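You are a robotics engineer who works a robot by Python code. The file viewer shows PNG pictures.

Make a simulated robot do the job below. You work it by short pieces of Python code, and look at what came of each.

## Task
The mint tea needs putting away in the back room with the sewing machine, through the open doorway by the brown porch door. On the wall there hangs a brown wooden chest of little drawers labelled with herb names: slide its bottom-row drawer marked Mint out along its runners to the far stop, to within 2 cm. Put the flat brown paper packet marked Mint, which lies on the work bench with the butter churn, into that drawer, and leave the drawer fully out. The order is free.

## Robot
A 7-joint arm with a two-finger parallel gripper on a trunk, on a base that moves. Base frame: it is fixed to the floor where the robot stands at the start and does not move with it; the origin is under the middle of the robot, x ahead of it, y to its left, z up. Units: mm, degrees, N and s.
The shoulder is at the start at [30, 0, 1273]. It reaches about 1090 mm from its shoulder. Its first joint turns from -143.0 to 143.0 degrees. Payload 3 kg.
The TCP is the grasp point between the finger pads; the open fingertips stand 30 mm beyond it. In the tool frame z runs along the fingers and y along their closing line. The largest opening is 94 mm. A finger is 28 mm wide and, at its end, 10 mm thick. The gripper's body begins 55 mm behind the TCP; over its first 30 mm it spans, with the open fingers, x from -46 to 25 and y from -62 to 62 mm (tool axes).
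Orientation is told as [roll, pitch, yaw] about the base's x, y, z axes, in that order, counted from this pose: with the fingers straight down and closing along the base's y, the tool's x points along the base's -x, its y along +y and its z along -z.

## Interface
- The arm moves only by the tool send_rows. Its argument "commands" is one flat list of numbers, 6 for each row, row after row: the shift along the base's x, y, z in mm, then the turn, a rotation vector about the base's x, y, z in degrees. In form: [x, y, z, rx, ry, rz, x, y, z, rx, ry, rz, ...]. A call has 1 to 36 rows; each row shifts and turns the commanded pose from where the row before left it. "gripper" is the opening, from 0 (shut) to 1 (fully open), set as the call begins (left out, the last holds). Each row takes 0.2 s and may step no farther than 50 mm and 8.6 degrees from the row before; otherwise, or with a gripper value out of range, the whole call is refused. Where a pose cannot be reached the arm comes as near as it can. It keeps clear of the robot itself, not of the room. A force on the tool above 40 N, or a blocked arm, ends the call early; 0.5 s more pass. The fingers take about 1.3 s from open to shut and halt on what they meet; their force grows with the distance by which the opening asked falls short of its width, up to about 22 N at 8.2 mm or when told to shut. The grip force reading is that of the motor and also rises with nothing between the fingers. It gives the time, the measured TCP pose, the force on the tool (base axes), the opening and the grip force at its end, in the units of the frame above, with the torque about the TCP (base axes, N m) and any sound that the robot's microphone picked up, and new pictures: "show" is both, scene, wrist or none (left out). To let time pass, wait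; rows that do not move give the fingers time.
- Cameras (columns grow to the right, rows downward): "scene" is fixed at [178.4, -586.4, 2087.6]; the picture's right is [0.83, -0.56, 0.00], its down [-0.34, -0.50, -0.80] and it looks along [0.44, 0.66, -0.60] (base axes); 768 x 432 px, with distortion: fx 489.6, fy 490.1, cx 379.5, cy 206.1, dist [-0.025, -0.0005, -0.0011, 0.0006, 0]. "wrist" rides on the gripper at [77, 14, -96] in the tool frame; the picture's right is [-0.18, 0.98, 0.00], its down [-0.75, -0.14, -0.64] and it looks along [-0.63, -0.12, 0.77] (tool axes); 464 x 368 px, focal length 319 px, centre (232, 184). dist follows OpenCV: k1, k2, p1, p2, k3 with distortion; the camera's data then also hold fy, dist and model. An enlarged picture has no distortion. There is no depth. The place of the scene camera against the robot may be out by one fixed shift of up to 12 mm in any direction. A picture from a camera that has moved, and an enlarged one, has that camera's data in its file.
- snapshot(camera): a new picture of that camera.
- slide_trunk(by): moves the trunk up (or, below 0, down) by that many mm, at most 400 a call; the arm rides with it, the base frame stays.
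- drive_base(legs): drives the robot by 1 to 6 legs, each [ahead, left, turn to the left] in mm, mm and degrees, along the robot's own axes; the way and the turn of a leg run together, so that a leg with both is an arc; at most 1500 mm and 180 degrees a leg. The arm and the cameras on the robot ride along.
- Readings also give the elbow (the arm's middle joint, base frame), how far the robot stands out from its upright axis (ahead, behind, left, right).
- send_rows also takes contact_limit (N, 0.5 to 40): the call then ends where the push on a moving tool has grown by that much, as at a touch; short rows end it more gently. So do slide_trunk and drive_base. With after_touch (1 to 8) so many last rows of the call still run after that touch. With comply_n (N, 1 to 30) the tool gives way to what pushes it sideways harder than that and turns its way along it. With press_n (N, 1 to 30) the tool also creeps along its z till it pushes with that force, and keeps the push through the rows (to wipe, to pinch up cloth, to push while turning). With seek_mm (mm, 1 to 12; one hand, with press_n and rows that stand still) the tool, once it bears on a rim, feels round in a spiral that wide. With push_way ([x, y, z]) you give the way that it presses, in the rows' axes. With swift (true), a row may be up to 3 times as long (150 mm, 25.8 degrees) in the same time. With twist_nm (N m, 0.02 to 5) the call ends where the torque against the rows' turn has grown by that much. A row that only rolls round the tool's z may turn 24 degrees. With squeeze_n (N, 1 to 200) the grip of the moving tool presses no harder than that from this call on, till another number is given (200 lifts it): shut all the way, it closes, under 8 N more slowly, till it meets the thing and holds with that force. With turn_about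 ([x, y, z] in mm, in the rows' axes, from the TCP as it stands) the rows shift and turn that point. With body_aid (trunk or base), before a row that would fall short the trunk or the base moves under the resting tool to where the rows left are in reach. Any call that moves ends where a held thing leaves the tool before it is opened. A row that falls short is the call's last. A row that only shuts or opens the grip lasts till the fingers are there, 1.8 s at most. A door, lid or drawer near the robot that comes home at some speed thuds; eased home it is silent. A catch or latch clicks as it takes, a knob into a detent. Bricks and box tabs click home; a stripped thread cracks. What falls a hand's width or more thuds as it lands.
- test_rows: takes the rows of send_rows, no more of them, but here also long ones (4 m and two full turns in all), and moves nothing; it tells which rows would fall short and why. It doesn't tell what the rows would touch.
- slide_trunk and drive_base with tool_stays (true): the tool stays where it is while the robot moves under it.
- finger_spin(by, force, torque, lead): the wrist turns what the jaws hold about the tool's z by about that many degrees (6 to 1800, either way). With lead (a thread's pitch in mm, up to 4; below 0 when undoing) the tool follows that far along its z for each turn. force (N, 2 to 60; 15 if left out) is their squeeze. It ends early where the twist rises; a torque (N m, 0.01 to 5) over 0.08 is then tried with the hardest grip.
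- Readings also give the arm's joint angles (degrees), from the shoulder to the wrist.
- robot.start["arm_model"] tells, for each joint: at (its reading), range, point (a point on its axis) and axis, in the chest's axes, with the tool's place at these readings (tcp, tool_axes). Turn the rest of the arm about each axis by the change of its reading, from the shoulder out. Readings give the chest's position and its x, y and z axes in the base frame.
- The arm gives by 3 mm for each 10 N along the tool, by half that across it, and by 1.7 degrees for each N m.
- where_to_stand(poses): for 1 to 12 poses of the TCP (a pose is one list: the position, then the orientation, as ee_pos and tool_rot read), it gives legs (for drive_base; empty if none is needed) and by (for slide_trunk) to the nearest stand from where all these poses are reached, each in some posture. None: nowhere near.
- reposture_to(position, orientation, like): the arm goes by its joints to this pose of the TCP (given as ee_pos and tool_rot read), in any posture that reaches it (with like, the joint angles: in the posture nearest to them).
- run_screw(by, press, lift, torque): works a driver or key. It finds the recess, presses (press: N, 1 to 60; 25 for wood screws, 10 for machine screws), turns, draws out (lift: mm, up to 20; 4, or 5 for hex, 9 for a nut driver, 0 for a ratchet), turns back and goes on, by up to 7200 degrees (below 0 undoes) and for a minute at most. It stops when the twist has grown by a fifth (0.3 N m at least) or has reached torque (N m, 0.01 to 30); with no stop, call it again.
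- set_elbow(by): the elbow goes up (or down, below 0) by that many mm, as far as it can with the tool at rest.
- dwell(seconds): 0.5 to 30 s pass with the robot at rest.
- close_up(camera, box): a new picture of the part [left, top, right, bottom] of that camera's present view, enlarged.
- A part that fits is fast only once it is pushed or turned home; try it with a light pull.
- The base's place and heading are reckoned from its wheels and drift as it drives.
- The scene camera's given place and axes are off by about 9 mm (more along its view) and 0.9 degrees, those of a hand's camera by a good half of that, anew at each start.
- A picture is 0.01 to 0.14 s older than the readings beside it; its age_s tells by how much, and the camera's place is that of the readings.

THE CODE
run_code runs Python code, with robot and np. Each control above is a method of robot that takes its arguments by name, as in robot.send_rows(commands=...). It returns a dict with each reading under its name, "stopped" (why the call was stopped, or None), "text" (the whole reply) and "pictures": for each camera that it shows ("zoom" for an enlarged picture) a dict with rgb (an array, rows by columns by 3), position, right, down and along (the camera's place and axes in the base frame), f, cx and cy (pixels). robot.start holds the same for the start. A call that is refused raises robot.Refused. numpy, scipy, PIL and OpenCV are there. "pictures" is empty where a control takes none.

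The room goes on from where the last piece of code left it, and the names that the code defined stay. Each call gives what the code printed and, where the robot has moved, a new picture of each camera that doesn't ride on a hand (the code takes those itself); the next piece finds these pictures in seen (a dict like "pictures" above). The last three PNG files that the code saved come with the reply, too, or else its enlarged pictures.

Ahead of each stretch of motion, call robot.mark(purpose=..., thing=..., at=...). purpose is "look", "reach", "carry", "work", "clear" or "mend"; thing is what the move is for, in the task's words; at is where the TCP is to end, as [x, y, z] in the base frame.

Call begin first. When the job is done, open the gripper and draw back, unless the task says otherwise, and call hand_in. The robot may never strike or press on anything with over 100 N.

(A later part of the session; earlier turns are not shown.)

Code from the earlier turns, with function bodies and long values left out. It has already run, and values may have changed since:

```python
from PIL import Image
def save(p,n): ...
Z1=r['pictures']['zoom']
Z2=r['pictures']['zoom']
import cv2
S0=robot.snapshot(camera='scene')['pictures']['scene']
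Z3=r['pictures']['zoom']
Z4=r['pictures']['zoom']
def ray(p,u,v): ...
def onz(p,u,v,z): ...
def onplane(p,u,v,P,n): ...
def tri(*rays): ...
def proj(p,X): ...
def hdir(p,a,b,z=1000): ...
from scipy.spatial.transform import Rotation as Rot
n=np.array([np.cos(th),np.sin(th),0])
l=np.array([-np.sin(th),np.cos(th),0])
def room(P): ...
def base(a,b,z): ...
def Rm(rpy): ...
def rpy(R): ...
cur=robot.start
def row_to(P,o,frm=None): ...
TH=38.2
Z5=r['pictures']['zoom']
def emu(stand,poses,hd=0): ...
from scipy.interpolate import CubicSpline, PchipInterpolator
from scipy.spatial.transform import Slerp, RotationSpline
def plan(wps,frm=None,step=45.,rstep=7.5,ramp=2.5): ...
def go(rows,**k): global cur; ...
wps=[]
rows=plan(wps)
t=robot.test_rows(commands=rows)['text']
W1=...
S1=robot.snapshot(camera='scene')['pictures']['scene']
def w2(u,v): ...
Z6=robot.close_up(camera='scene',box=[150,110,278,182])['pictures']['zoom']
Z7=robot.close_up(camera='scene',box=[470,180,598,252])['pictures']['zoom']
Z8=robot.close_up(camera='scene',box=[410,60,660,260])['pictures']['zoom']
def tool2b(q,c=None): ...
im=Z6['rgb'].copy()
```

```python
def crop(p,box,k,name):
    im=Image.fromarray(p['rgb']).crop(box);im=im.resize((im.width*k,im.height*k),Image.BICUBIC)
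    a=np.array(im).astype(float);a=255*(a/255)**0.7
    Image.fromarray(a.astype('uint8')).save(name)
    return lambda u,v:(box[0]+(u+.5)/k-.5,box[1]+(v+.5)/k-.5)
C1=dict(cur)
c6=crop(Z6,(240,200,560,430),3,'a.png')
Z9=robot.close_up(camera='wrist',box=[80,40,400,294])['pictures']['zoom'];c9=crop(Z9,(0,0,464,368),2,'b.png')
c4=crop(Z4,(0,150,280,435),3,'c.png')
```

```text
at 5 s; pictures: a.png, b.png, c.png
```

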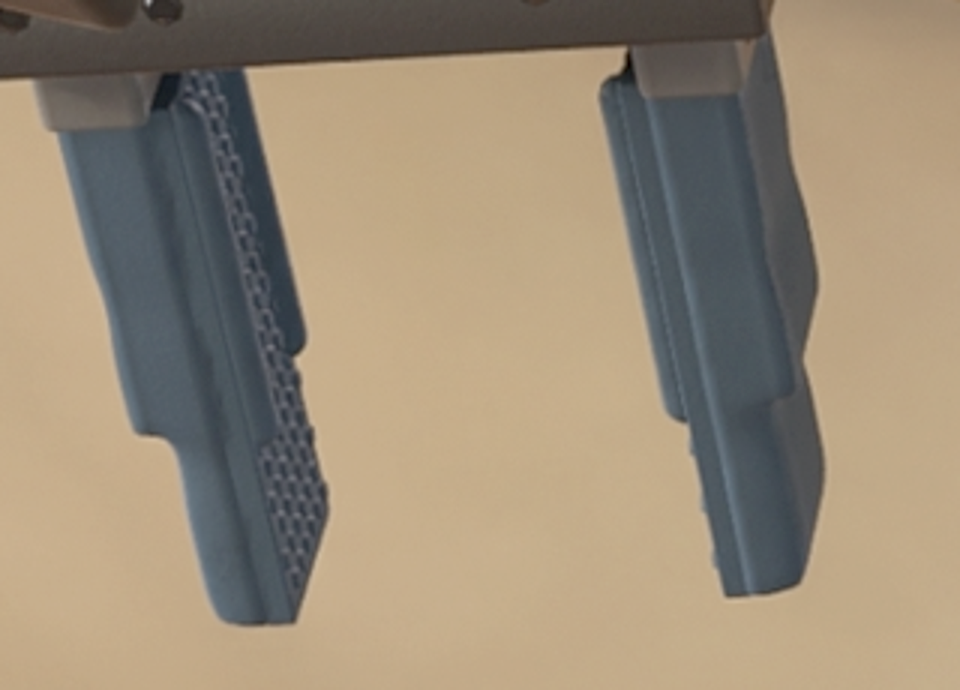

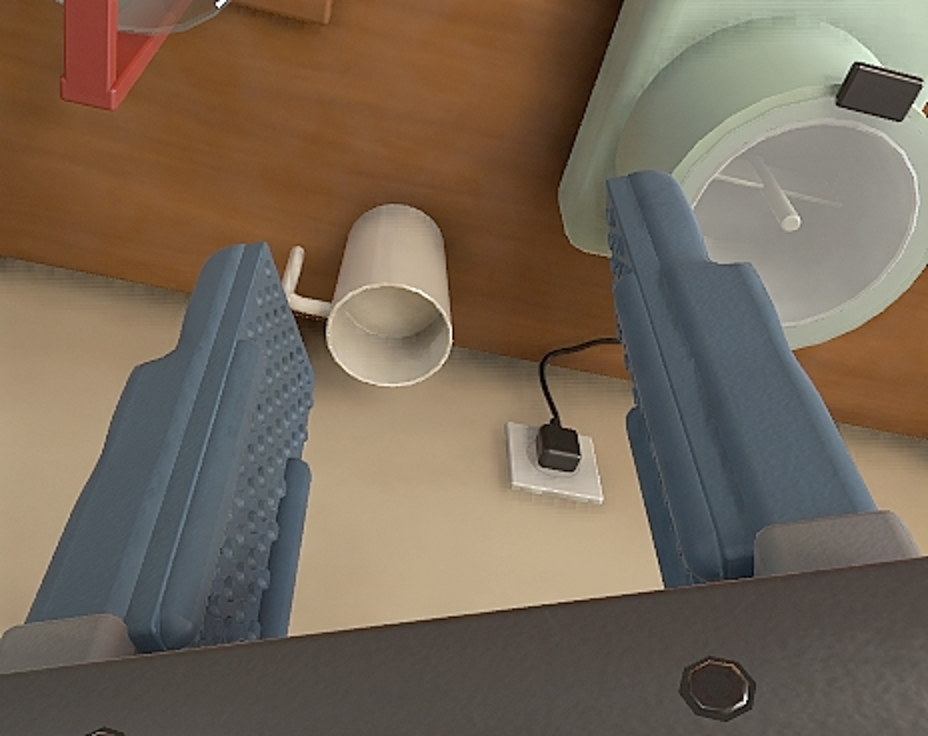

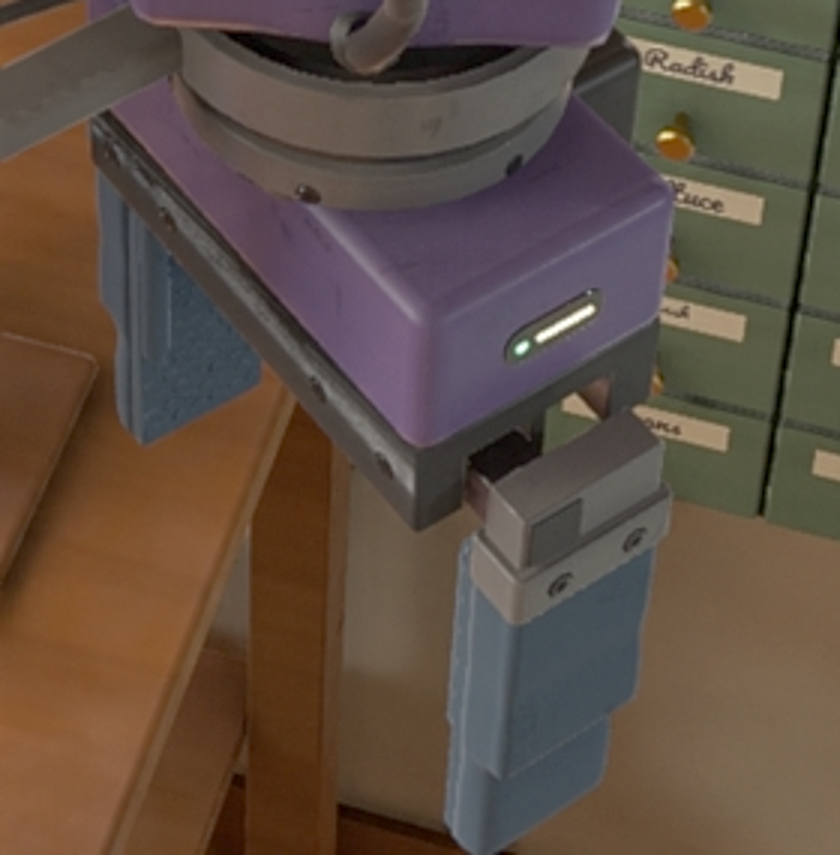

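```python
from scipy.optimize import least_squares
C0=robot.start
def corr(p,c):
    A=np.c_[p['right'],p['down'],p['along']]
    B=A@Rot.from_rotvec(c[:3],degrees=True).as_matrix()
    q=dict(p);q['right'],q['down'],q['along']=B.T;q['position']=np.array(p['position'])+A@c[3:6];return q
known=[('s',Z6,c6(296,622),tool2b([14,25.6,30],C1)),('s',Z6,c6(329,510),tool2b([-14,25.6,30],C1)),('s',Z6,c6(725,596),tool2b([14,-25.6,30],C1)),
('s',Z4,c4(144,444),tool2b([14,47,30],C0)),('s',Z4,c4(260,385),tool2b([-14,47,30],C0)),
('w',Z9,c9(265,242),tool2b([14,-25.6,30],C1)),('w',Z9,c9(314,378),tool2b([-14,-25.6,30],C1)),('w',Z9,c9(608,179),tool2b([14,25.6,30],C1)),
('w',Z3,(194,28),tool2b([14,47,30],C0)),('w',Z3,(192,146),tool2b([-14,47,30],C0))]
pairs=[[('w',Z3,a),('s',Z4,b)] for a,b in [((178,183),(382,355)),((190,214),(393,320)),((204,248),(404,281)),((220,287),(416,240)),((238,331),(429,196)),((153,201),(426,366))]]
pairs+=[[('w',W1,w2(*a)),('s',S1,b)] for a,b in [((121,247),(408,276)),((545,390),(259,215)),((786,28),(162,310)),((766,143),(176,261)),((429,310),(290,238))]]
pairs+=[[('w',Z5,(360,208)),('s',S1,(423,340))]]
def res(x):
    c={'s':x[:6],'w':x[6:]};r=[]
    for k,p,uv,X in known:
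        o,d=ray(corr(p,c[k]),*uv);r+=list(np.cross(X-o,d)/1.0)
    for pr in pairs:
        rs=[ray(corr(p,c[k]),*uv) for k,p,uv in pr];X,_=tri(*rs)
        for o,d in rs:r+=list(np.cross(X-o,d)/2.)
    r+=list(x/np.array([.7,.7,.7,7,7,10,.4,.4,.4,3,3,4]))
    return np.array(r)
f=least_squares(res,np.zeros(12));CS,CW=f.x[:6],f.x[6:]
np.set_printoptions(precision=2,suppress=True);print(CS,CW,f.cost);np.set_printoptions(precision=1)
print(f.fun[:30])
for pr in pairs:
    X,e=tri(*[ray(corr(p,CS if k=='s' else CW),*uv) for k,p,uv in pr]);print(room(X),e)
z1=corr(Z1,CS)
print([hdir(z1,*q)[0] for q in [((191,143),(538,193)),((185,208),(517,262)),((174,326),(478,383)),((148,82),(617,143))]])
print(hdir(corr(W1,CW),w2(880,393),w2(121,247))[0],hdir(corr(Z5,CW),(305,0),(464,217))[0])
w=corr(Z5,CW);print(room(onz(w,128,248,0)),room(onz(w,311,84,0)),room(onz(w,53,179,0)))
```

```text
[ 0.52  0.83 -0.2  10.54  8.47 -6.91] [-0.08 -0.48  0.38 -0.91 -1.07  0.8 ] 9.64022792296123
[ 0.2  0.4  0.6 -0.3  0.6  0.8 -0.2 -0.7 -1.2  0.6 -0.5 -0.1  0.   0.3
  0.2  0.5 -0.7  0.1 -0.3 -0.3 -0.3  1.   0.5  0.4 -0.3  0.3 -0.1 -0.2
  0.9  0.1]
[ 849.7 -746.9  717.5] [0.1, 0.1]
[ 848.  -747.3  805.3] [0.6, 0.6]
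[ 847.6 -746.4  892.7] [0.0, 0.0]
[ 846.7 -745.9  980.4] [0.4, 0.4]
[ 846.6 -745.6 1066.7] [0.5, 0.5]
[ 885.5 -819.4  671.2] [1.2, 1.2]
[1007.3 -318.6  845.9] [0.9, 0.9]
[1007.6  257.8  980.1] [0.7, 0.7]
[560.8 368.7 901.5] [0.5, 0.5]
[ 625.9  317.4 1069.1] [0.2, 0.2]
[912.3  84.9 991.1] [1.1, 1.1]
[ 902.7 -411.1  649.9] [0.4, 0.4]
[np.float64(-51.083636886850606), np.float64(-51.56363631736596), np.float64(-51.399120878745705), np.float64(-50.79917057694463)]
-51.36365892591867 37.662546153605554
[1000.1 -918.8    0. ] [1000.3 -296.7    0. ] [ 676.5 -908.5    0. ]
at 5 s; pictures: none, as the robot has not moved
```

```python
zt=onplane(z1,607,72,n*1025,n)[2];af=room(onz(z1,617,143,zt))[0];print(zt,af,room(onz(z1,148,82,zt)))
for nm,q in dict(knob=(372,363),tl=(331,308),tr=(434,326),bl=(320,362),br=(421,379)).items():
    print(nm,room(onplane(z1,*q,n*(af-(25 if nm=='knob' else 0)),n)))
z2=corr(Z2,CS);s1=corr(S1,CS)
pk=[onz(z2,*q,856) for q in [(342,150),(446,147),(417,256),(307,259)]]
print([room(p) for p in pk],[np.linalg.norm(pk[i]-pk[i-1]) for i in range(4)])
print('edge',room(onz(z2,58,188,846)),room(onz(z2,768,440,846)),room(onz(s1,352,431,846)))
for st,hd in [((20,-420),-25),((20,-470),-25),((40,-450),-25)]:
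    print(st)
    print('  knob',emu(st,[(st[0]+550,st[1]-180,1500,0,0),(720,-668,1310,-75,0),(830,-668,1285,-75,0),(660,-668,1285,-75,0),(610,-668,1300,-70,0)],hd))
    print('  place',emu(st,[(st[0]+550,st[1]-180,1500,0,0),(740,-668,1410,-15,0),(765,-668,1290,-15,0)],hd))
```

```text
1609.7542465339436 839.9109179244555 [ 831.7 -374.  1609.8]
knob [ 814.9 -669.8 1305.4]
tl [ 839.9 -611.7 1355.1]
tr [ 839.9 -728.6 1356. ]
bl [ 839.9 -612.2 1273.3]
br [ 839.9 -731.  1277.1]
[array([463.8, 249.5, 856. ]), array([487.3, 184.4, 856. ]), array([409. , 153.6, 856. ]), array([385.5, 219.4, 856. ])] [np.float64(83.85267087754816), np.float64(69.18816700251959), np.float64(84.16343131986358), np.float64(69.84333197142914)]
edge [385.6 417.1 846. ] [ 369.7 -115.8  846. ] [ 401.  -325.3  846. ]
(20, -420)
  knob every row is in reach
  place every row is in reach
(20, -470)
  knob every row is in reach
  place every row is in reach
(40, -450)
  knob every row is in reach
  place every row is in reach
at 5 s; pictures: scene
```

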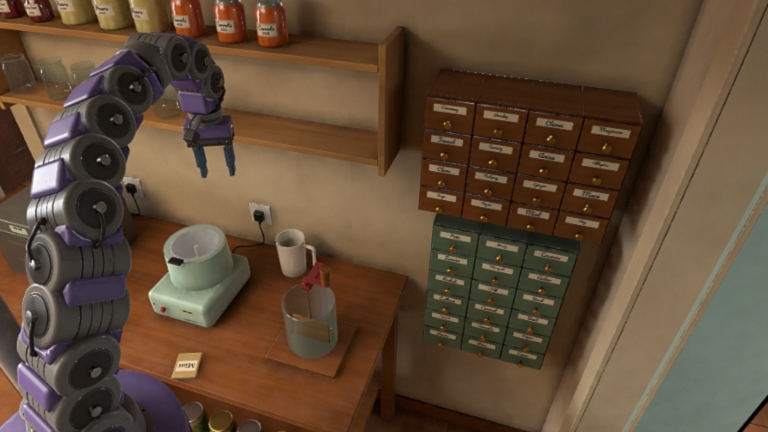

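```python
def leg_to(a,b,hd):
    x,y,h=cur['robot x, y, heading'];d=base(a,b,0)-np.array([x,y,0]);t=hd-h
    v=Rot.from_euler('z',-(h+t/2),degrees=True).apply(d)/np.sinc(np.radians(t/2)/np.pi)
    return [float(v[0]),float(v[1]),float(t)]
lg=leg_to(5,-450,-27);print(lg)
robot.mark(purpose='reach',thing='drawer marked Mint',at=list(base(533,-663,1500)))
cur=robot.drive_base(legs=[lg]);print(cur['text'])
print(room(list(cur['robot x, y, heading'][:2])+[0]),room(cur['ee_pos']))
S2=cur['pictures']['scene'];W2=robot.snapshot(camera='wrist')['pictures']['wrist'];crop(W2,(0,0,464,368),2,'w2.png');C2=dict(cur)
```

```text
[362.36911339918106, -278.8367723312948, -27.0]
time_s: 8.2
ee_pos: [827.4, -199.4, 1501.9]
tool_rot: [0.1, 0.1, 35.8]
force: [0.2, 0.4, 0.4]
torque: [-0.03, 0.0, -0.01]
finger_gap: 51.2
grip_force: 0.0
joint angles: [-22.4, 10.3, -13.7, 11.2, 23.6, 33.4, -21.2]
elbow: [604.4, -258.9, 1759.0]
trunk travel left (down, up): [-365.0, 25.0]
robot x, y, heading: [278.7, -355.4, -27.1]
stands out: [487.0, 298.0, 458.0, 267.0]
chest position: [284.0, -351.6, 1357.9]
chest axes: [[0.8903, -0.4553, -0.0017], [0.4553, 0.8903, -0.0029], [0.0029, 0.0018, 1.0]]
[  -0.8 -451.6    0. ] [ 526.9 -668.4 1501.9]
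at 8 s; pictures: scene, w2.png
```

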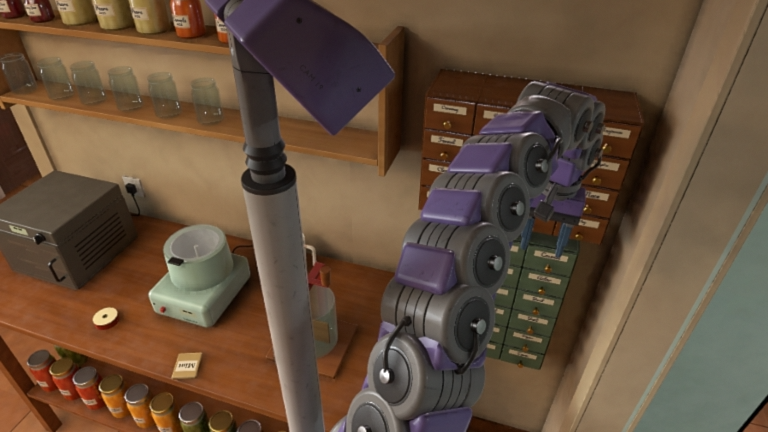

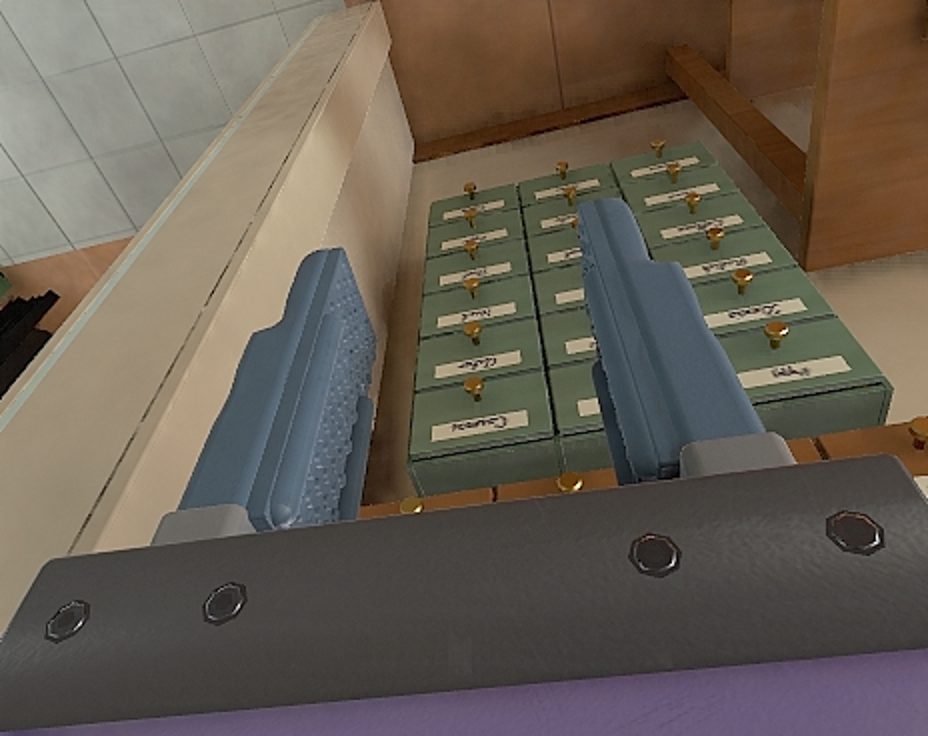

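```python
Z10=robot.close_up(camera='wrist',box=[190,170,330,281])['pictures']['zoom'];c10=crop(Z10,(0,0,464,368),2,'a.png')
X,e=tri(ray(corr(W2,CW),*w2(570,483)),ray(corr(Z7,CS),361,290));print(room(X),e)
def RP(a,b,z,p,y=0,r=0): return (base(a,b,z),[r,p,y+TH])
wps=[RP(625,-669,1375,-45),RP(715,-669,1312,-80)]
rows=plan(wps);t=robot.test_rows(commands=rows+row_to(*RP(815,-669,1305,-80),wps[-1])+list(-n*190)+[0,0,0])['text'];print(len(rows)//6,t)
if t.startswith('every') and room(X)[0]>785:
    robot.mark(purpose='reach',thing='drawer marked Mint',at=list(wps[-1][0]))
    go(rows,gripper=0.45,show='wrist');W3=cur['pictures']['wrist'];C3=dict(cur);crop(W3,(0,0,464,368),2,'w3.png')
```

```text
[ 688.8 -658.4 1398.2] [2.1, 2.1]
13 every row is in reach
at 8 s; pictures: scene, a.png
```

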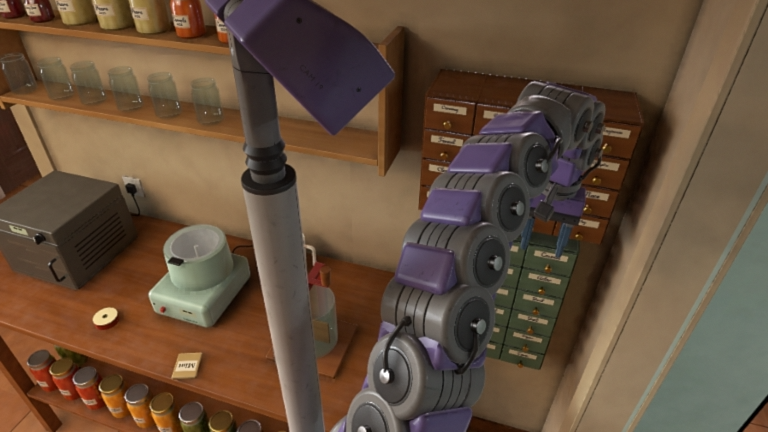

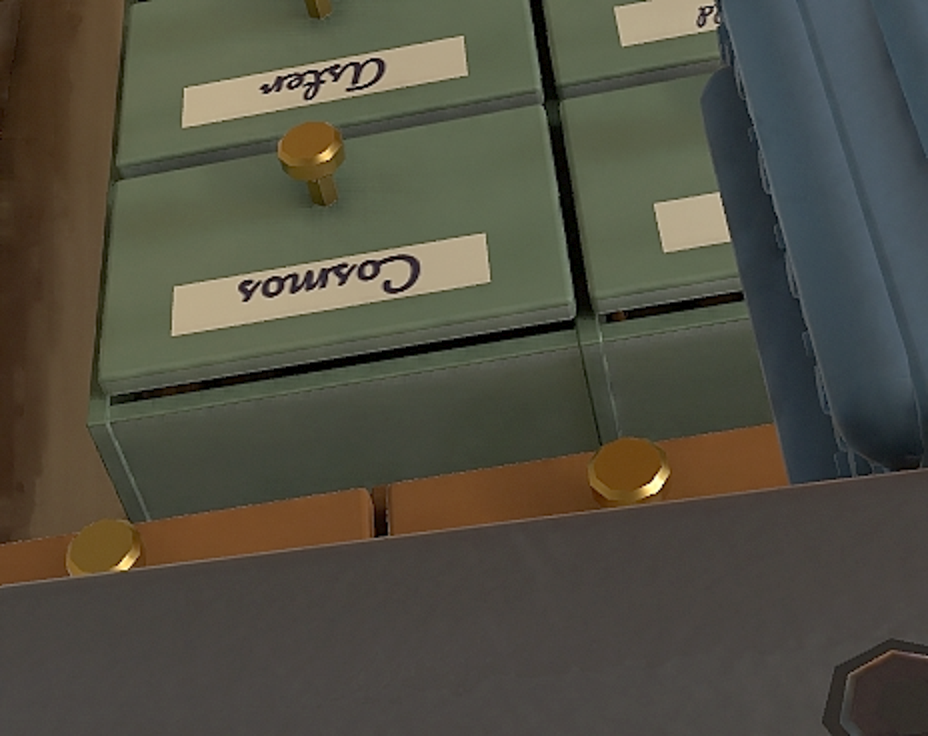

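```python
w=corr(W2,CW);z10=corr(Z10,CW)
for a in (700,780,800,815,830):
    ws=[room(onplane(z10,*c10(103,548),n*a,n)),room(onplane(z10,*c10(628,465),n*a,n)),room(onplane(w,*w2(920,430),n*a,n))]
    ss=[room(onplane(z1,*q,n*a,n)) for q in [(478,384),(372,364),(174,327)]]
    print(a,ws,ss,ws[2][1]-ws[0][1],ss[2][1]-ss[0][1])
print([room(onplane(w,*w2(*q),n*847,n)) for q in [(470,187),(471,213),(471,246),(472,284),(472,329),(473,385)]])
print(room(onz(w,*w2(806,271),846)),room(onz(w,*w2(412,150),0)))
```

```text
700 [array([ 700. , -738.7, 1390.1]), array([ 700. , -657.2, 1389.4]), array([ 700. , -497.7, 1390.8])] [array([ 700. , -766.6, 1390.4]), array([ 700. , -660.7, 1389.9]), array([ 700. , -449.2, 1388.6])] 241.05435707781658 317.4318692483505
780 [array([ 780. , -767.2, 1324.3]), array([ 780. , -659.5, 1323.4]), array([ 780. , -448.9, 1325.2])] [array([ 780. , -782.3, 1330.6]), array([ 780. , -667.2, 1330.1]), array([ 780. , -437.5, 1328.7])] 318.2067412119845 344.7588223341282
800 [array([ 800. , -774.3, 1307.8]), array([ 800. , -660. , 1306.9]), array([ 800. , -436.8, 1308.9])] [array([ 800. , -786.2, 1315.6]), array([ 800. , -668.9, 1315.1]), array([ 800. , -434.6, 1313.7])] 337.4948372455263 351.5905606055725
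815 [array([ 815. , -779.6, 1295.5]), array([ 815. , -660.5, 1294.5]), array([ 815. , -427.6, 1296.6])] [array([ 815. , -789.1, 1304.4]), array([ 815. , -670.1, 1303.9]), array([ 815. , -432.4, 1302.4])] 351.96090927068263 356.71436430915577
830 [array([ 830. , -784.9, 1283.2]), array([ 830. , -660.9, 1282.1]), array([ 830. , -418.5, 1284.3])] [array([ 830. , -792.1, 1293.2]), array([ 830. , -671.3, 1292.7]), array([ 830. , -430.2, 1291.2])] 366.426981295839 361.83816801273895
[array([ 847. , -739.6,  682.2]), array([ 847. , -738.5,  769.1]), array([ 847. , -739. ,  862.7]), array([ 847. , -738.3,  953.9]), array([ 847. , -738.8, 1043.3]), array([ 847. , -738.4, 1134.3])]
[ 998.9 -307.5  846. ] [1012.9 -927.1    0. ]
at 8 s; pictures: none, as the robot has not moved
```

```python
wps=[RP(620,-664,1375,-45),RP(712,-661,1312,-80)]
rows=plan(wps)
robot.mark(purpose='reach',thing='drawer marked Mint',at=list(wps[-1][0]))
go(rows,gripper=0.45,show='wrist');W3=robot.snapshot(camera='wrist')['pictures']['wrist'];C3=dict(cur);crop(W3,(0,0,464,368),2,'w3.png')
```

```text
time_s: 11.7
ee_pos: [968.0, -79.1, 1309.3]
tool_rot: [0.4, -79.9, 37.7]
force: [0.0, 0.2, -0.8]
torque: [-0.03, -0.02, 0.01]
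finger_gap: 42.5
grip_force: 0.1
joint angles: [-64.0, 16.0, 31.1, 25.1, -54.0, -14.5, -12.0]
elbow: [679.5, -340.2, 1514.7]
joints allow a turn about the tool's z of: [180.0, -210.0]
trunk travel left (down, up): [-365.0, 25.0]
robot x, y, heading: [278.8, -355.1, -27.1]
stands out: [530.0, 298.0, 601.0, 267.0]
chest position: [284.0, -352.8, 1356.2]
chest axes: [[0.8904, -0.4552, -0.0021], [0.4552, 0.8904, -0.0032], [0.0033, 0.0019, 1.0]]
at 12 s; pictures: scene, w3.png
```

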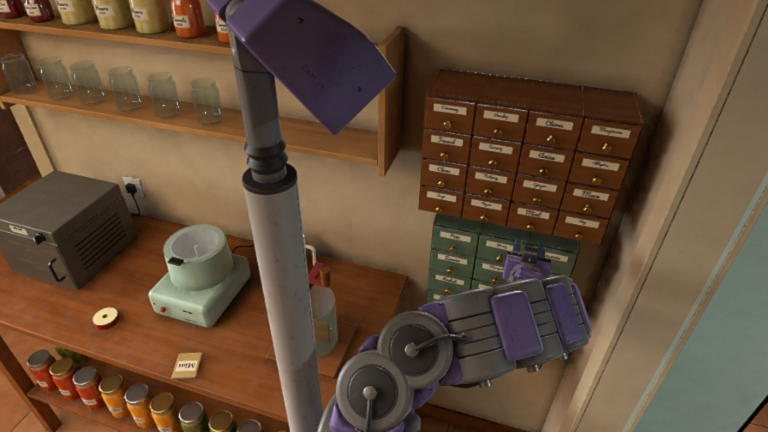

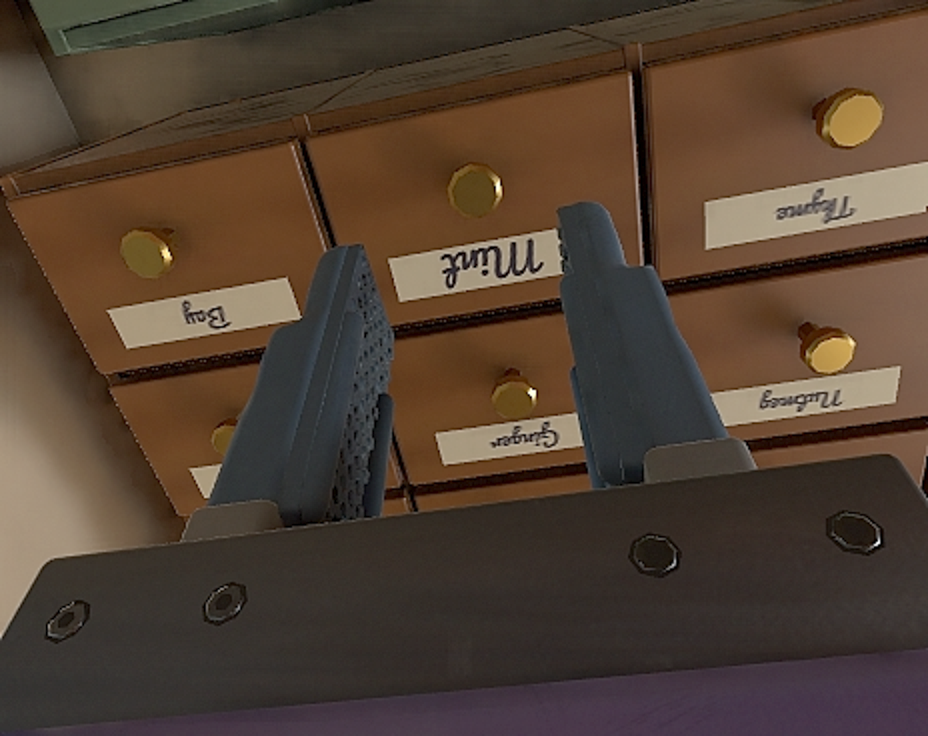

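```python
w3=corr(W3,CW)
KM,e=tri(ray(z10,*c10(628,465)),ray(w3,*w2(475,191)));print('mint',room(KM),e)
KB,e=tri(ray(z10,*c10(103,548)),ray(w3,*w2(146,254)));print('bay',room(KB),e)
X,e=tri(ray(z10,*c10(388,483)),ray(w3,*w2(304,140)));print('corner',room(X),e)
X,e=tri(ray(z10,*c10(368,488)),ray(w3,*w2(294,142)));print('corner',room(X),e)
print(hdir(w3,w2(851,119),w2(146,254),KM[2])[0],room(onz(w3,*w2(851,119),KM[2])),room(onz(w3,*w2(146,254),KM[2])))
print(hdir(w3,w2(928,12),w2(10,198),1260)[0])
af=room(X)[0]
print([room(onplane(w3,*w2(*q),n*af,n)) for q in [(304,140),(630,70),(641,283),(375,330)]])
print(room(cur['ee_pos']))
Z11=robot.close_up(camera='wrist',box=[330,10,464,116])['pictures']['zoom'];c11=crop(Z11,(0,0,464,368),2,'a.png')
Z12=robot.close_up(camera='scene',box=[465,200,600,276])['pictures']['zoom'];save(Z12,'b.png')
```

```text
mint [ 808.  -660.8 1300.3] [0.5, 0.5]
bay [ 808.8 -776.9 1300.9] [0.5, 0.5]
corner [ 828.6 -716.4 1277.8] [0.4, 0.4]
corner [ 829.4 -720.8 1277.9] [0.1, 0.1]
-52.8164637247887 [ 810.1 -546.8 1300.3] [ 806.  -774.6 1300.3]
-51.11049463079981
[array([ 829.4, -717. , 1277.9]), array([ 829.4, -606.9, 1276.9]), array([ 829.4, -607.6, 1350.9]), array([ 829.4, -711.9, 1352.5])]
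[ 711.8 -660.8 1309.3]
at 12 s; pictures: a.png, b.png
```

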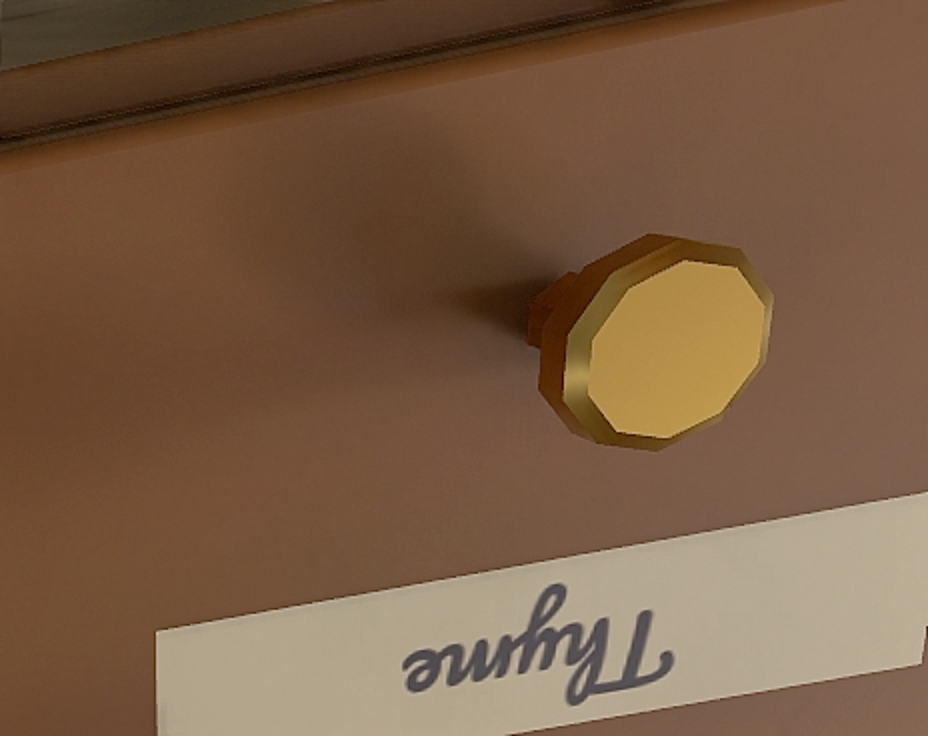

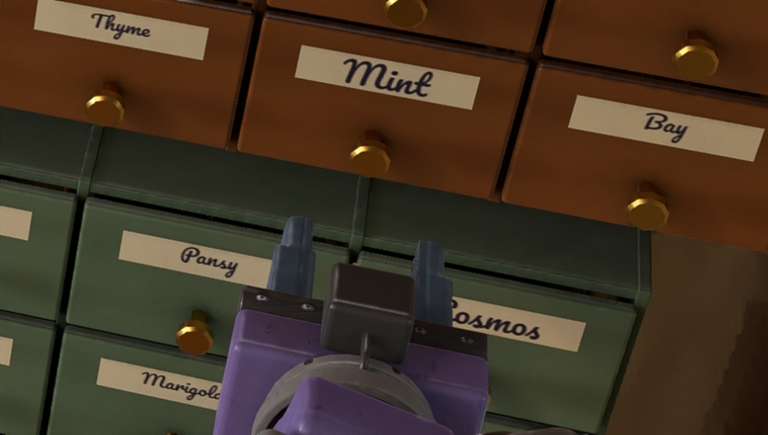

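```python
G=RP(793,-660.8,1303.5,-80,0.2)
rows=plan([G],step=30)
print(robot.test_rows(commands=rows+(list(-n*40)+[0,0,0])*6)['text'])
robot.mark(purpose='reach',thing='knob of the drawer marked Mint',at=list(G[0]))
go(rows,show='wrist');print(room(cur['ee_pos']))
W4=robot.snapshot(camera='wrist')['pictures']['wrist'];crop(W4,(0,0,464,368),2,'w4.png')
Z13=robot.close_up(camera='scene',box=[465,190,600,266])['pictures']['zoom'];save(Z13,'b.png');C4=dict(cur)
print(2*proj(corr(W4,CW),KM))
```

```text
every row is in reach
time_s: 13.2
ee_pos: [1031.5, -29.2, 1304.2]
tool_rot: [0.4, -79.9, 37.7]
force: [0.0, -0.2, 0.6]
torque: [-0.05, 0.02, 0.0]
finger_gap: 42.5
grip_force: 0.0
joint angles: [-69.9, 19.9, 23.7, 19.5, -50.2, -13.8, 9.3]
elbow: [706.6, -252.1, 1508.9]
joints allow a turn about the tool's z of: [160.0, -50.0]
trunk travel left (down, up): [-365.0, 25.0]
robot x, y, heading: [278.8, -355.2, -27.1]
stands out: [564.0, 298.0, 675.0, 267.0]
chest position: [284.1, -351.4, 1357.5]
chest axes: [[0.8903, -0.4553, -0.0021], [0.4553, 0.8903, -0.0038], [0.0036, 0.0025, 1.0]]
[ 792.6 -660.8 1304.2]
[462.7 305.8]
at 13 s; pictures: scene, w4.png, b.png
```

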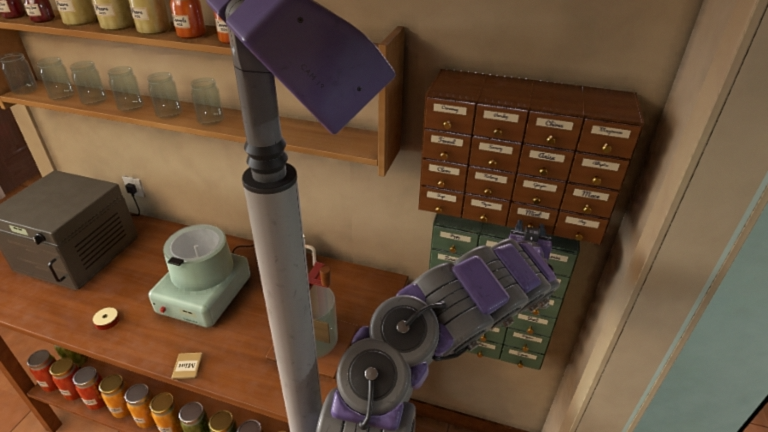

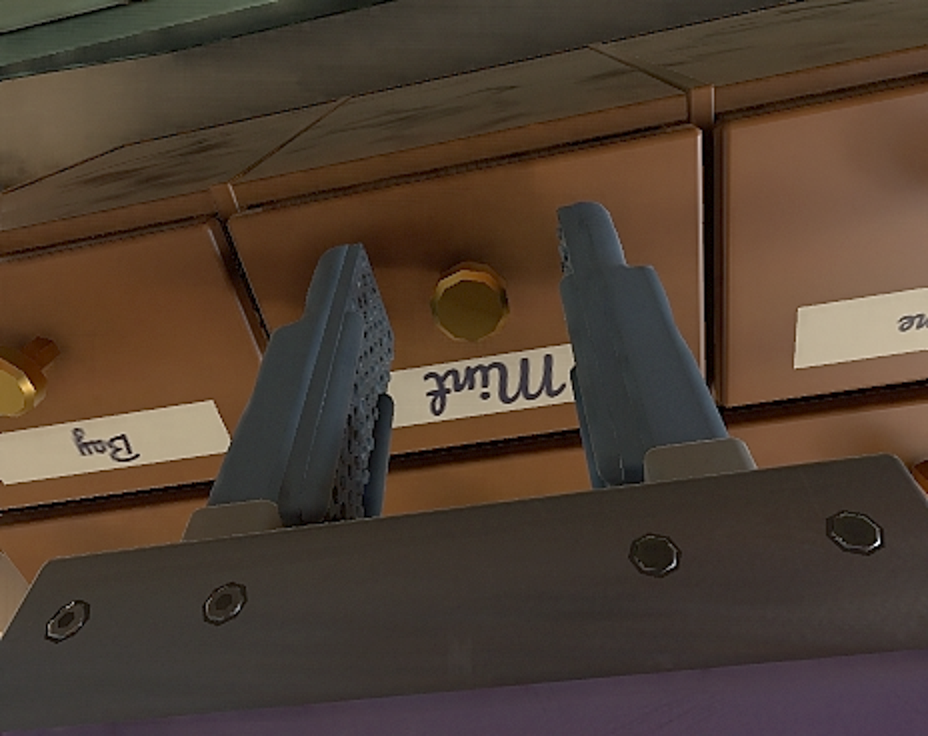

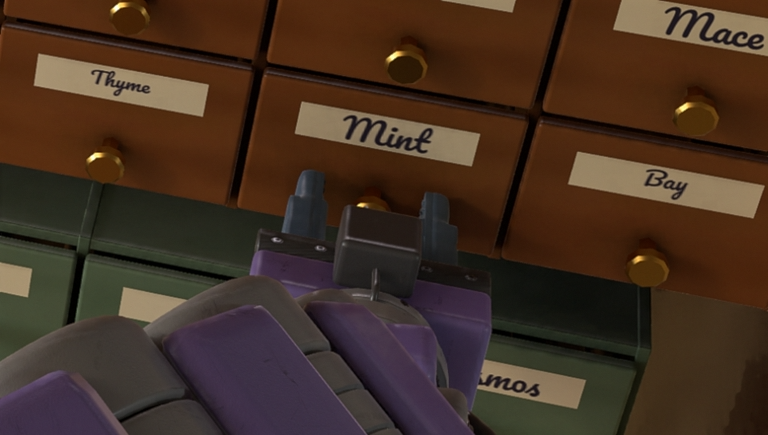

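```python
go([0]*6,gripper=0)
P_closed=np.array(cur['ee_pos'])
if 10<cur['finger_gap']<22:
    d=-np.array([np.cos(np.radians(38.4)),np.sin(np.radians(38.4)),0])
    robot.mark(purpose='work',thing='drawer marked Mint',at=list(P_closed+d*160))
    go((list(d*10)+[0,0,0])*20,contact_limit=9,comply_n=4,show='wrist')
    print(room(cur['ee_pos']),room(cur['ee_pos'])-room(P_closed))
    W5=robot.snapshot(camera='wrist')['pictures']['wrist'];crop(W5,(0,0,464,368),2,'w5.png');C5=dict(cur)
    Z14=robot.close_up(camera='scene',box=[440,190,630,297])['pictures']['zoom'];save(Z14,'b.png')
```

```text
time_s: 14.0
ee_pos: [1031.9, -29.0, 1303.8]
tool_rot: [-0.9, -79.9, 39.2]
force: [-0.2, 0.1, 0.2]
mean force: [0.05, 0.13, 0.0]
torque: [0.05, -0.02, 0.06]
finger_gap: 17.8
grip_force: 21.8
joint angles: [-69.9, 19.9, 23.7, 19.4, -50.1, -13.8, 9.1]
elbow: [707.4, -254.4, 1509.2]
joints allow a turn about the tool's z of: [160.0, -50.0]
trunk travel left (down, up): [-365.0, 25.0]
robot x, y, heading: [278.8, -355.2, -27.1]
stands out: [553.0, 298.0, 671.0, 267.0]
chest position: [284.1, -351.4, 1357.5]
chest axes: [[0.8903, -0.4553, -0.0021], [0.4553, 0.8903, -0.0039], [0.0036, 0.0025, 1.0]]
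time_s: 19.9
ee_pos: [934.3, -106.3, 1303.7]
tool_rot: [-0.8, -80.0, 39.0]
force: [-0.4, 3.7, 0.4]
torque: [-0.02, 0.06, -0.02]
finger_gap: 17.6
grip_force: 21.9
joint angles: [-54.1, 15.4, 29.5, 28.8, -52.4, -16.3, -21.0]
elbow: [670.0, -384.2, 1517.1]
joints allow a turn about the tool's z of: [190.0, -210.0]
trunk travel left (down, up): [-365.0, 25.0]
robot x, y, heading: [278.7, -355.3, -27.1]
stands out: [500.0, 298.0, 557.0, 267.0]
chest position: [284.3, -351.0, 1357.5]
chest axes: [[0.8903, -0.4554, -0.0021], [0.4554, 0.8903, -0.0043], [0.0038, 0.0029, 1.0]]
stopped in row 14: the force on the tool changed by as much as was asked; the commanded pose now lies on the row's line, as far along as the tool got
[ 668.5 -661.3 1303.7] [-124.5   -0.4   -0.1]
at 20 s; pictures: scene, w5.png, b.png
```

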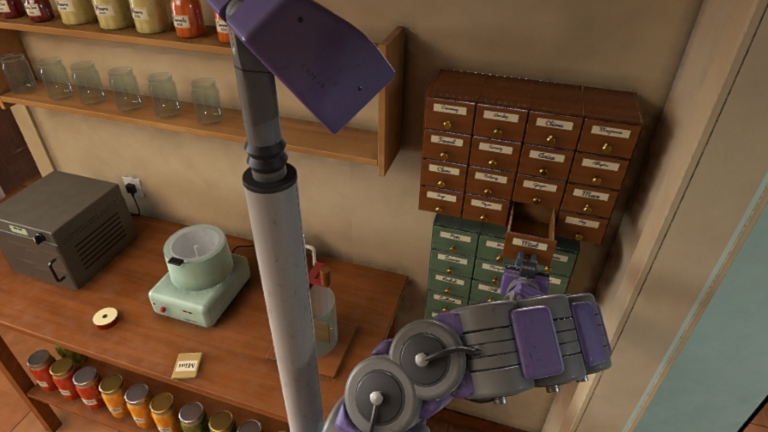

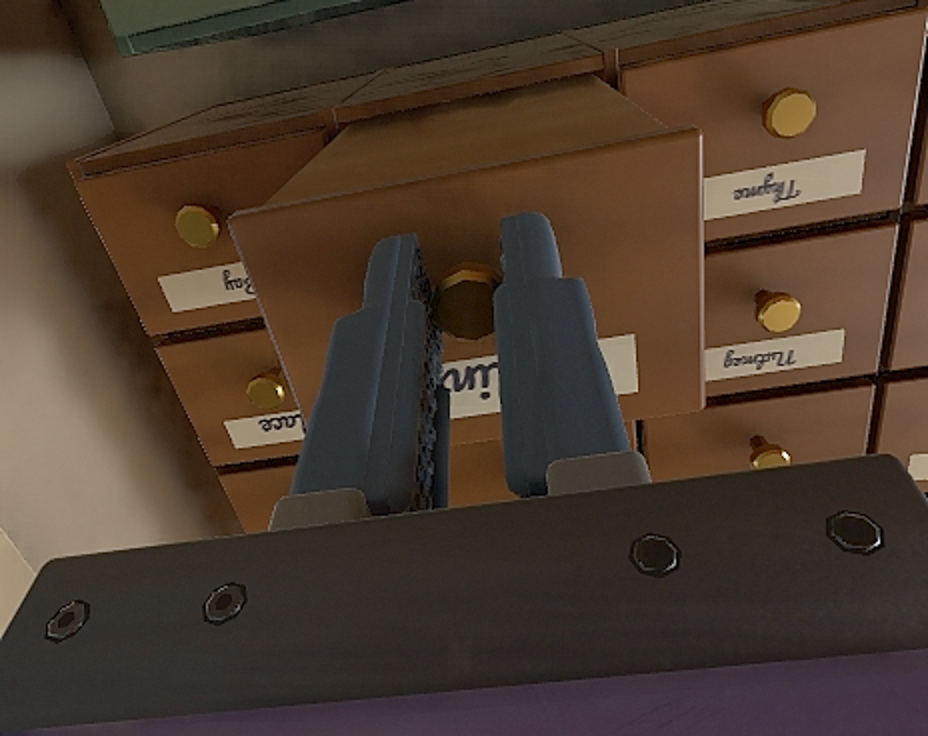

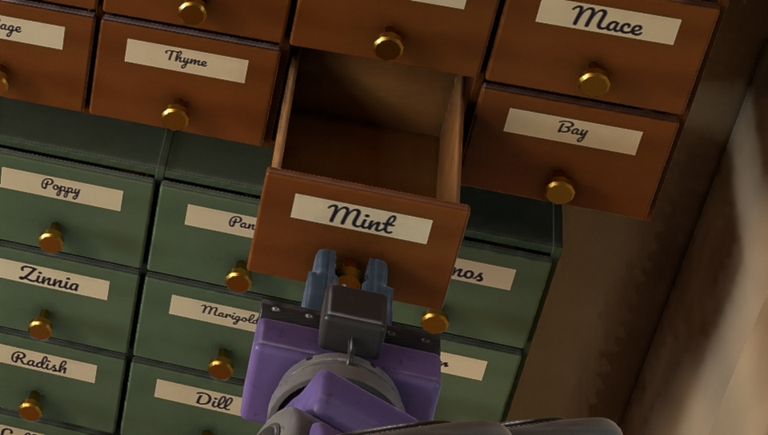

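```python
Z15=robot.close_up(camera='scene',box=[468,194,596,266])['pictures']['zoom'];c15=crop(Z15,(160,0,600,435),2,'a.png')
# scene-frame place of the closed knob -> odometry offset
o,d_=ray(corr(Z7,CS),361,290);Xs=o+d_*(KM[2]-o[2])/d_[2];OFF=Xs-KM;print(room(Xs),room(OFF))
z14=corr(Z14,CS)
for nm,q,z in [('back floor L',(293,112),1283),('back floor R',(440,136),1283),('front top L',(267,171),1352),('front top R',(469,209),1352)]:
    print(nm,room(onz(z14,*q,z)-OFF))
w5=corr(W5,CW)
for q in [(349,122),(594,75),(264,206),(668,129)]:print(room(onz(w5,*w2(*q),1278.5)))
for q in [(228,217),(700,128),(704,408)]:print(room(onplane(w5,*w2(*q),n*704.5,n)))
```

```text
[ 817.  -670.5 1300.3] [ 9.  -9.7  0. ]
back floor L [ 863.5 -614.8 1283. ]
back floor R [ 867.6 -709.9 1283. ]
front top L [ 705.8 -601.8 1352. ]
front top R [ 707.3 -716.4 1352. ]
[ 833.8 -710.5 1278.5]
[ 825.8 -612.4 1278.5]
[ 711.7 -707.4 1278.5]
[ 712.2 -611.7 1278.5]
[ 704.5 -713.8 1277.9]
[ 704.5 -606.8 1277.9]
[ 704.5 -606.4 1350.2]
at 20 s; pictures: a.png
```

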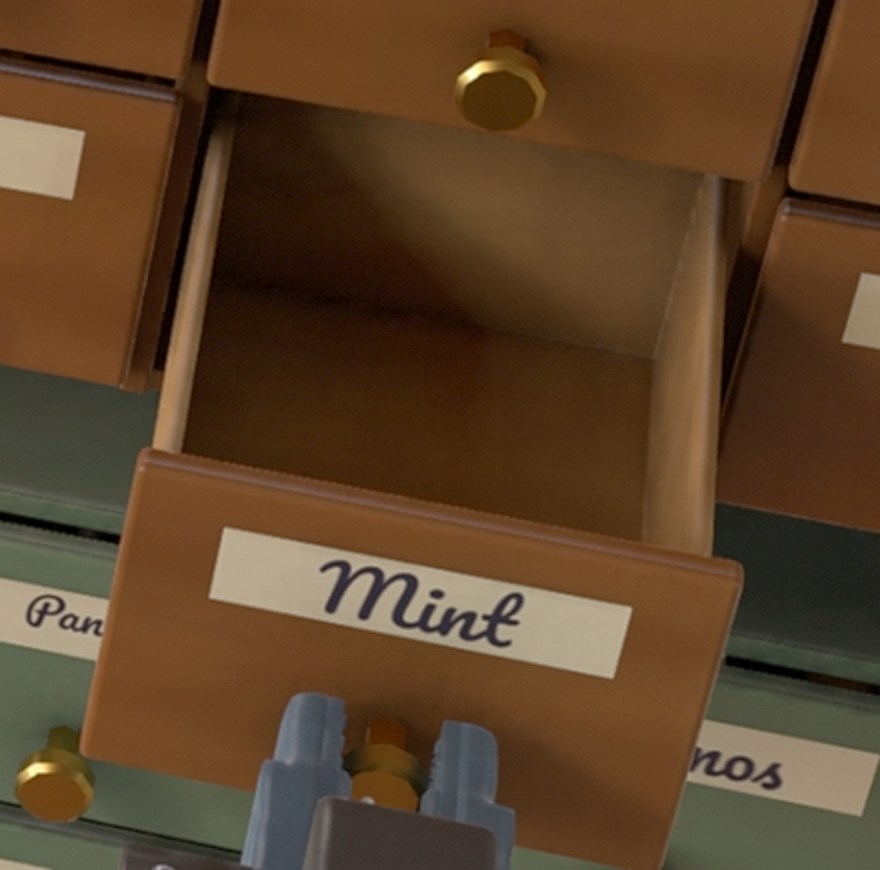

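```python
robot.mark(purpose='work',thing='drawer marked Mint',at=list(np.array(cur['ee_pos'])+d*3))
go((list(d*3)+[0,0,0])*8,contact_limit=13,show='wrist')
print(room(cur['ee_pos'])-room(P_closed))
W6=robot.snapshot(camera='wrist')['pictures']['wrist'];crop(W6,(0,0,464,368),2,'w6.png');C6=dict(cur)
# finger profile
z9=corr(Z9,CW);R1=Rm(C1['tool_rot'])
def intool(X,c): return Rm(c['tool_rot']).T@(X-np.array(c['ee_pos']))
for q in [(608,179),(668,175),(712,262),(750,265),(790,350),(875,510),(893,512),(920,555),(215,250),(175,352),(133,368),(100,465),(28,620),(5,632)]:
    print(q,intool(onplane(z9,*c9(*q),tool2b([13,0,0],C1),R1[:,0]),C1))
for q in [(47,562),(893,456)]:print(intool(onplane(corr(W1,CW),*w2(*q),tool2b([0,0,-55],C1),R1[:,2]),C1))
```

```text
time_s: 21.2
ee_pos: [933.8, -106.7, 1303.9]
tool_rot: [-0.8, -80.1, 39.2]
force: [3.5, 5.0, -0.2]
torque: [-0.12, 0.05, 0.03]
finger_gap: 17.6
grip_force: 22.3
joint angles: [-53.4, 15.3, 29.3, 29.0, -52.2, -16.3, -21.4]
elbow: [668.5, -385.4, 1519.3]
joints allow a turn about the tool's z of: [190.0, -210.0]
trunk travel left (down, up): [-365.0, 25.0]
robot x, y, heading: [278.7, -355.4, -27.1]
stands out: [500.0, 298.0, 556.0, 267.0]
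chest position: [287.0, -348.2, 1357.3]
chest axes: [[0.8903, -0.4553, -0.0026], [0.4553, 0.8903, -0.0059], [0.005, 0.0041, 1.0]]
stopped in row 4: the force on the tool changed by as much as was asked; the commanded pose now lies on the row's line, as far along as the tool got
[-125.1   -0.4    0.1]
(608, 179) [13.  26.7 30.6]
(668, 175) [13.  35.  28.5]
(712, 262) [13.  35.9  3.8]
(750, 265) [13.  40.   1.7]
(790, 350) [ 13.   39.8 -15.8]
(875, 510) [ 13.   40.3 -39.7]
(893, 512) [ 13.   41.6 -40.2]
(920, 555) [ 13.   42.  -45.2]
(215, 250) [ 13.  -34.3  30.5]
(175, 352) [ 13.  -34.6   3.6]
(133, 368) [ 13.  -39.9   1.5]
(100, 465) [ 13.  -38.8 -17.6]
(28, 620) [ 13.  -39.7 -39.7]
(5, 632) [ 13.  -41.7 -40.8]
[ 24.2 -44.5 -55. ]
[ 24.6  45.8 -55. ]
at 21 s; pictures: scene, w6.png
```

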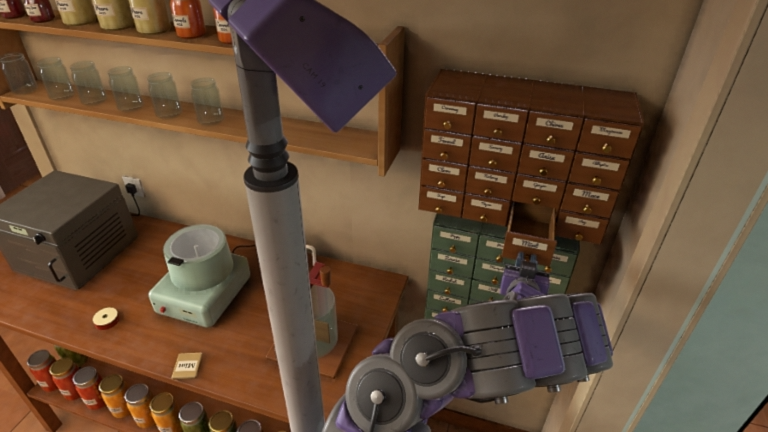

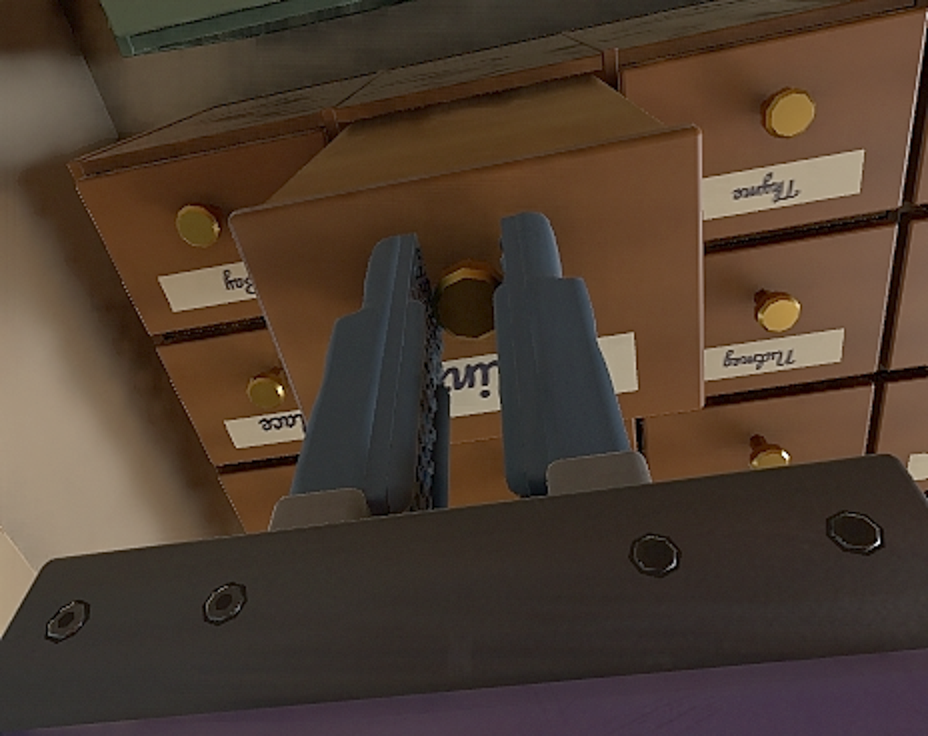

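```python
def ORI(yaw,lean=0,tilt=0):
    # yaw in room; lean about the closing line; tilt about the wall direction (fingers toward the wall)
    R=Rot.from_rotvec(-tilt*l,degrees=True).as_matrix()@Rm([0,-lean,yaw+TH]);return list(rpy(R))
def emu2(stand,hd,poses):
    x,y,h=cur['robot x, y, heading'];Rz=Rot.from_euler('z',h-hd,degrees=True)
    rows=[];frm=(cur['ee_pos'],cur['tool_rot'])
    pre=[RP(625,-661,1312,-78),RP(570,-630,1400,-25,-30)]
    for P,o in pre: rows+=row_to(P,o,frm);frm=(P,o)
    for (a,b,z),o in poses:
        P=Rz.apply(base(a-stand[0],b-stand[1],z))+[x,y,0];o=list(rpy(Rz.as_matrix()@Rm(o)))
        rows+=row_to(P,o,frm);frm=(P,o)
    return robot.test_rows(commands=rows)['text'][:260]
for st in [(0,-451),(20,-410),(30,-370)]:
  for hd in (30,45):
    for lean in (0,8):
        print(st,hd,lean,emu2(st,hd,[((395,200,1000),ORI(21,lean)),((405,204,876),ORI(21,lean)),((380,170,1100),ORI(15,lean)),((440,60,1380),ORI(-5,lean)),((620,-250,1430),ORI(-50,lean,8)),((742,-620,1430),ORI(-90,lean,15)),((773,-635,1325),ORI(-90,lean,15))]))
```

```text
(0, -451) 30 0 would fall short: row 3, 4, 5 (row 3: joint 2 at its end (1 is at the shoulder); short by 41.0 mm and 2.0 degrees; another posture of the arm reaches the last pose; with body_aid the robot looks for a place from which the rows are in reach)
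(0, -451) 30 8 would fall short: row 3, 4, 5 (row 3: joint 2 at its end (1 is at the shoulder); short by 11.0 mm and 0.0 degrees; another posture of the arm reaches the last pose; with body_aid the robot looks for a place from which the rows are in reach)
(0, -451) 45 0 would fall short: row 3, 4, 5 (row 3: joint 2 at its end (1 is at the shoulder); short by 29.0 mm and 2.0 degrees; another posture of the arm reaches the last pose; with body_aid the robot looks for a place from which the rows are in reach)
(0, -451) 45 8 would fall short: row 4, 5 (row 4: joint 2 at its end (1 is at the shoulder); short by 124.0 mm and 0.0 degrees; another posture of the arm reaches the last pose; with body_aid the robot looks for a place from which the rows are in reach)
(20, -410) 30 0 would fall short: row 4, 5 (row 4: joint 2 at its end (1 is at the shoulder); short by 83.0 mm and 0.0 degrees; another posture of the arm reaches the last pose; with body_aid the robot looks for a place from which the rows are in reach)
(20, -410) 30 8 would fall short: row 4 (row 4: joint 2 at its end (1 is at the shoulder); short by 44.0 mm and 0.0 degrees; another posture of the arm reaches the last pose; with body_aid the robot looks for a place from which the rows are in reach)
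(20, -410) 45 0 would fall short: row 4, 5 (row 4: joint 2 at its end (1 is at the shoulder); short by 75.0 mm and 0.0 degrees; another posture of the arm reaches the last pose; with body_aid the robot looks for a place from which the rows are in reach)
(20, -410) 45 8 would fall short: row 4 (row 4: joint 2 at its end (1 is at the shoulder); short by 32.0 mm and 0.0 degrees; another posture of the arm reaches the last pose; with body_aid the robot looks for a place from which the rows are in reach)
(30, -370) 30 0 would fall short: row 4 (row 4: joint 2 at its end (1 is at the shoulder); short by 20.0 mm and 0.0 degrees; another posture of the arm reaches the last pose; with body_aid the robot looks for a place from which the rows are in reach)
(30, -370) 30 8 every row is in reach
(30, -370) 45 0 would fall short: row 4 (row 4: joint 2 at its end (1 is at the shoulder); short by 9.0 mm and 0.0 degrees; another posture of the arm reaches the last pose; with body_aid the robot looks for a place from which the rows are in reach)
(30, -370) 45 8 every row is in reach
at 21 s; pictures: scene
```

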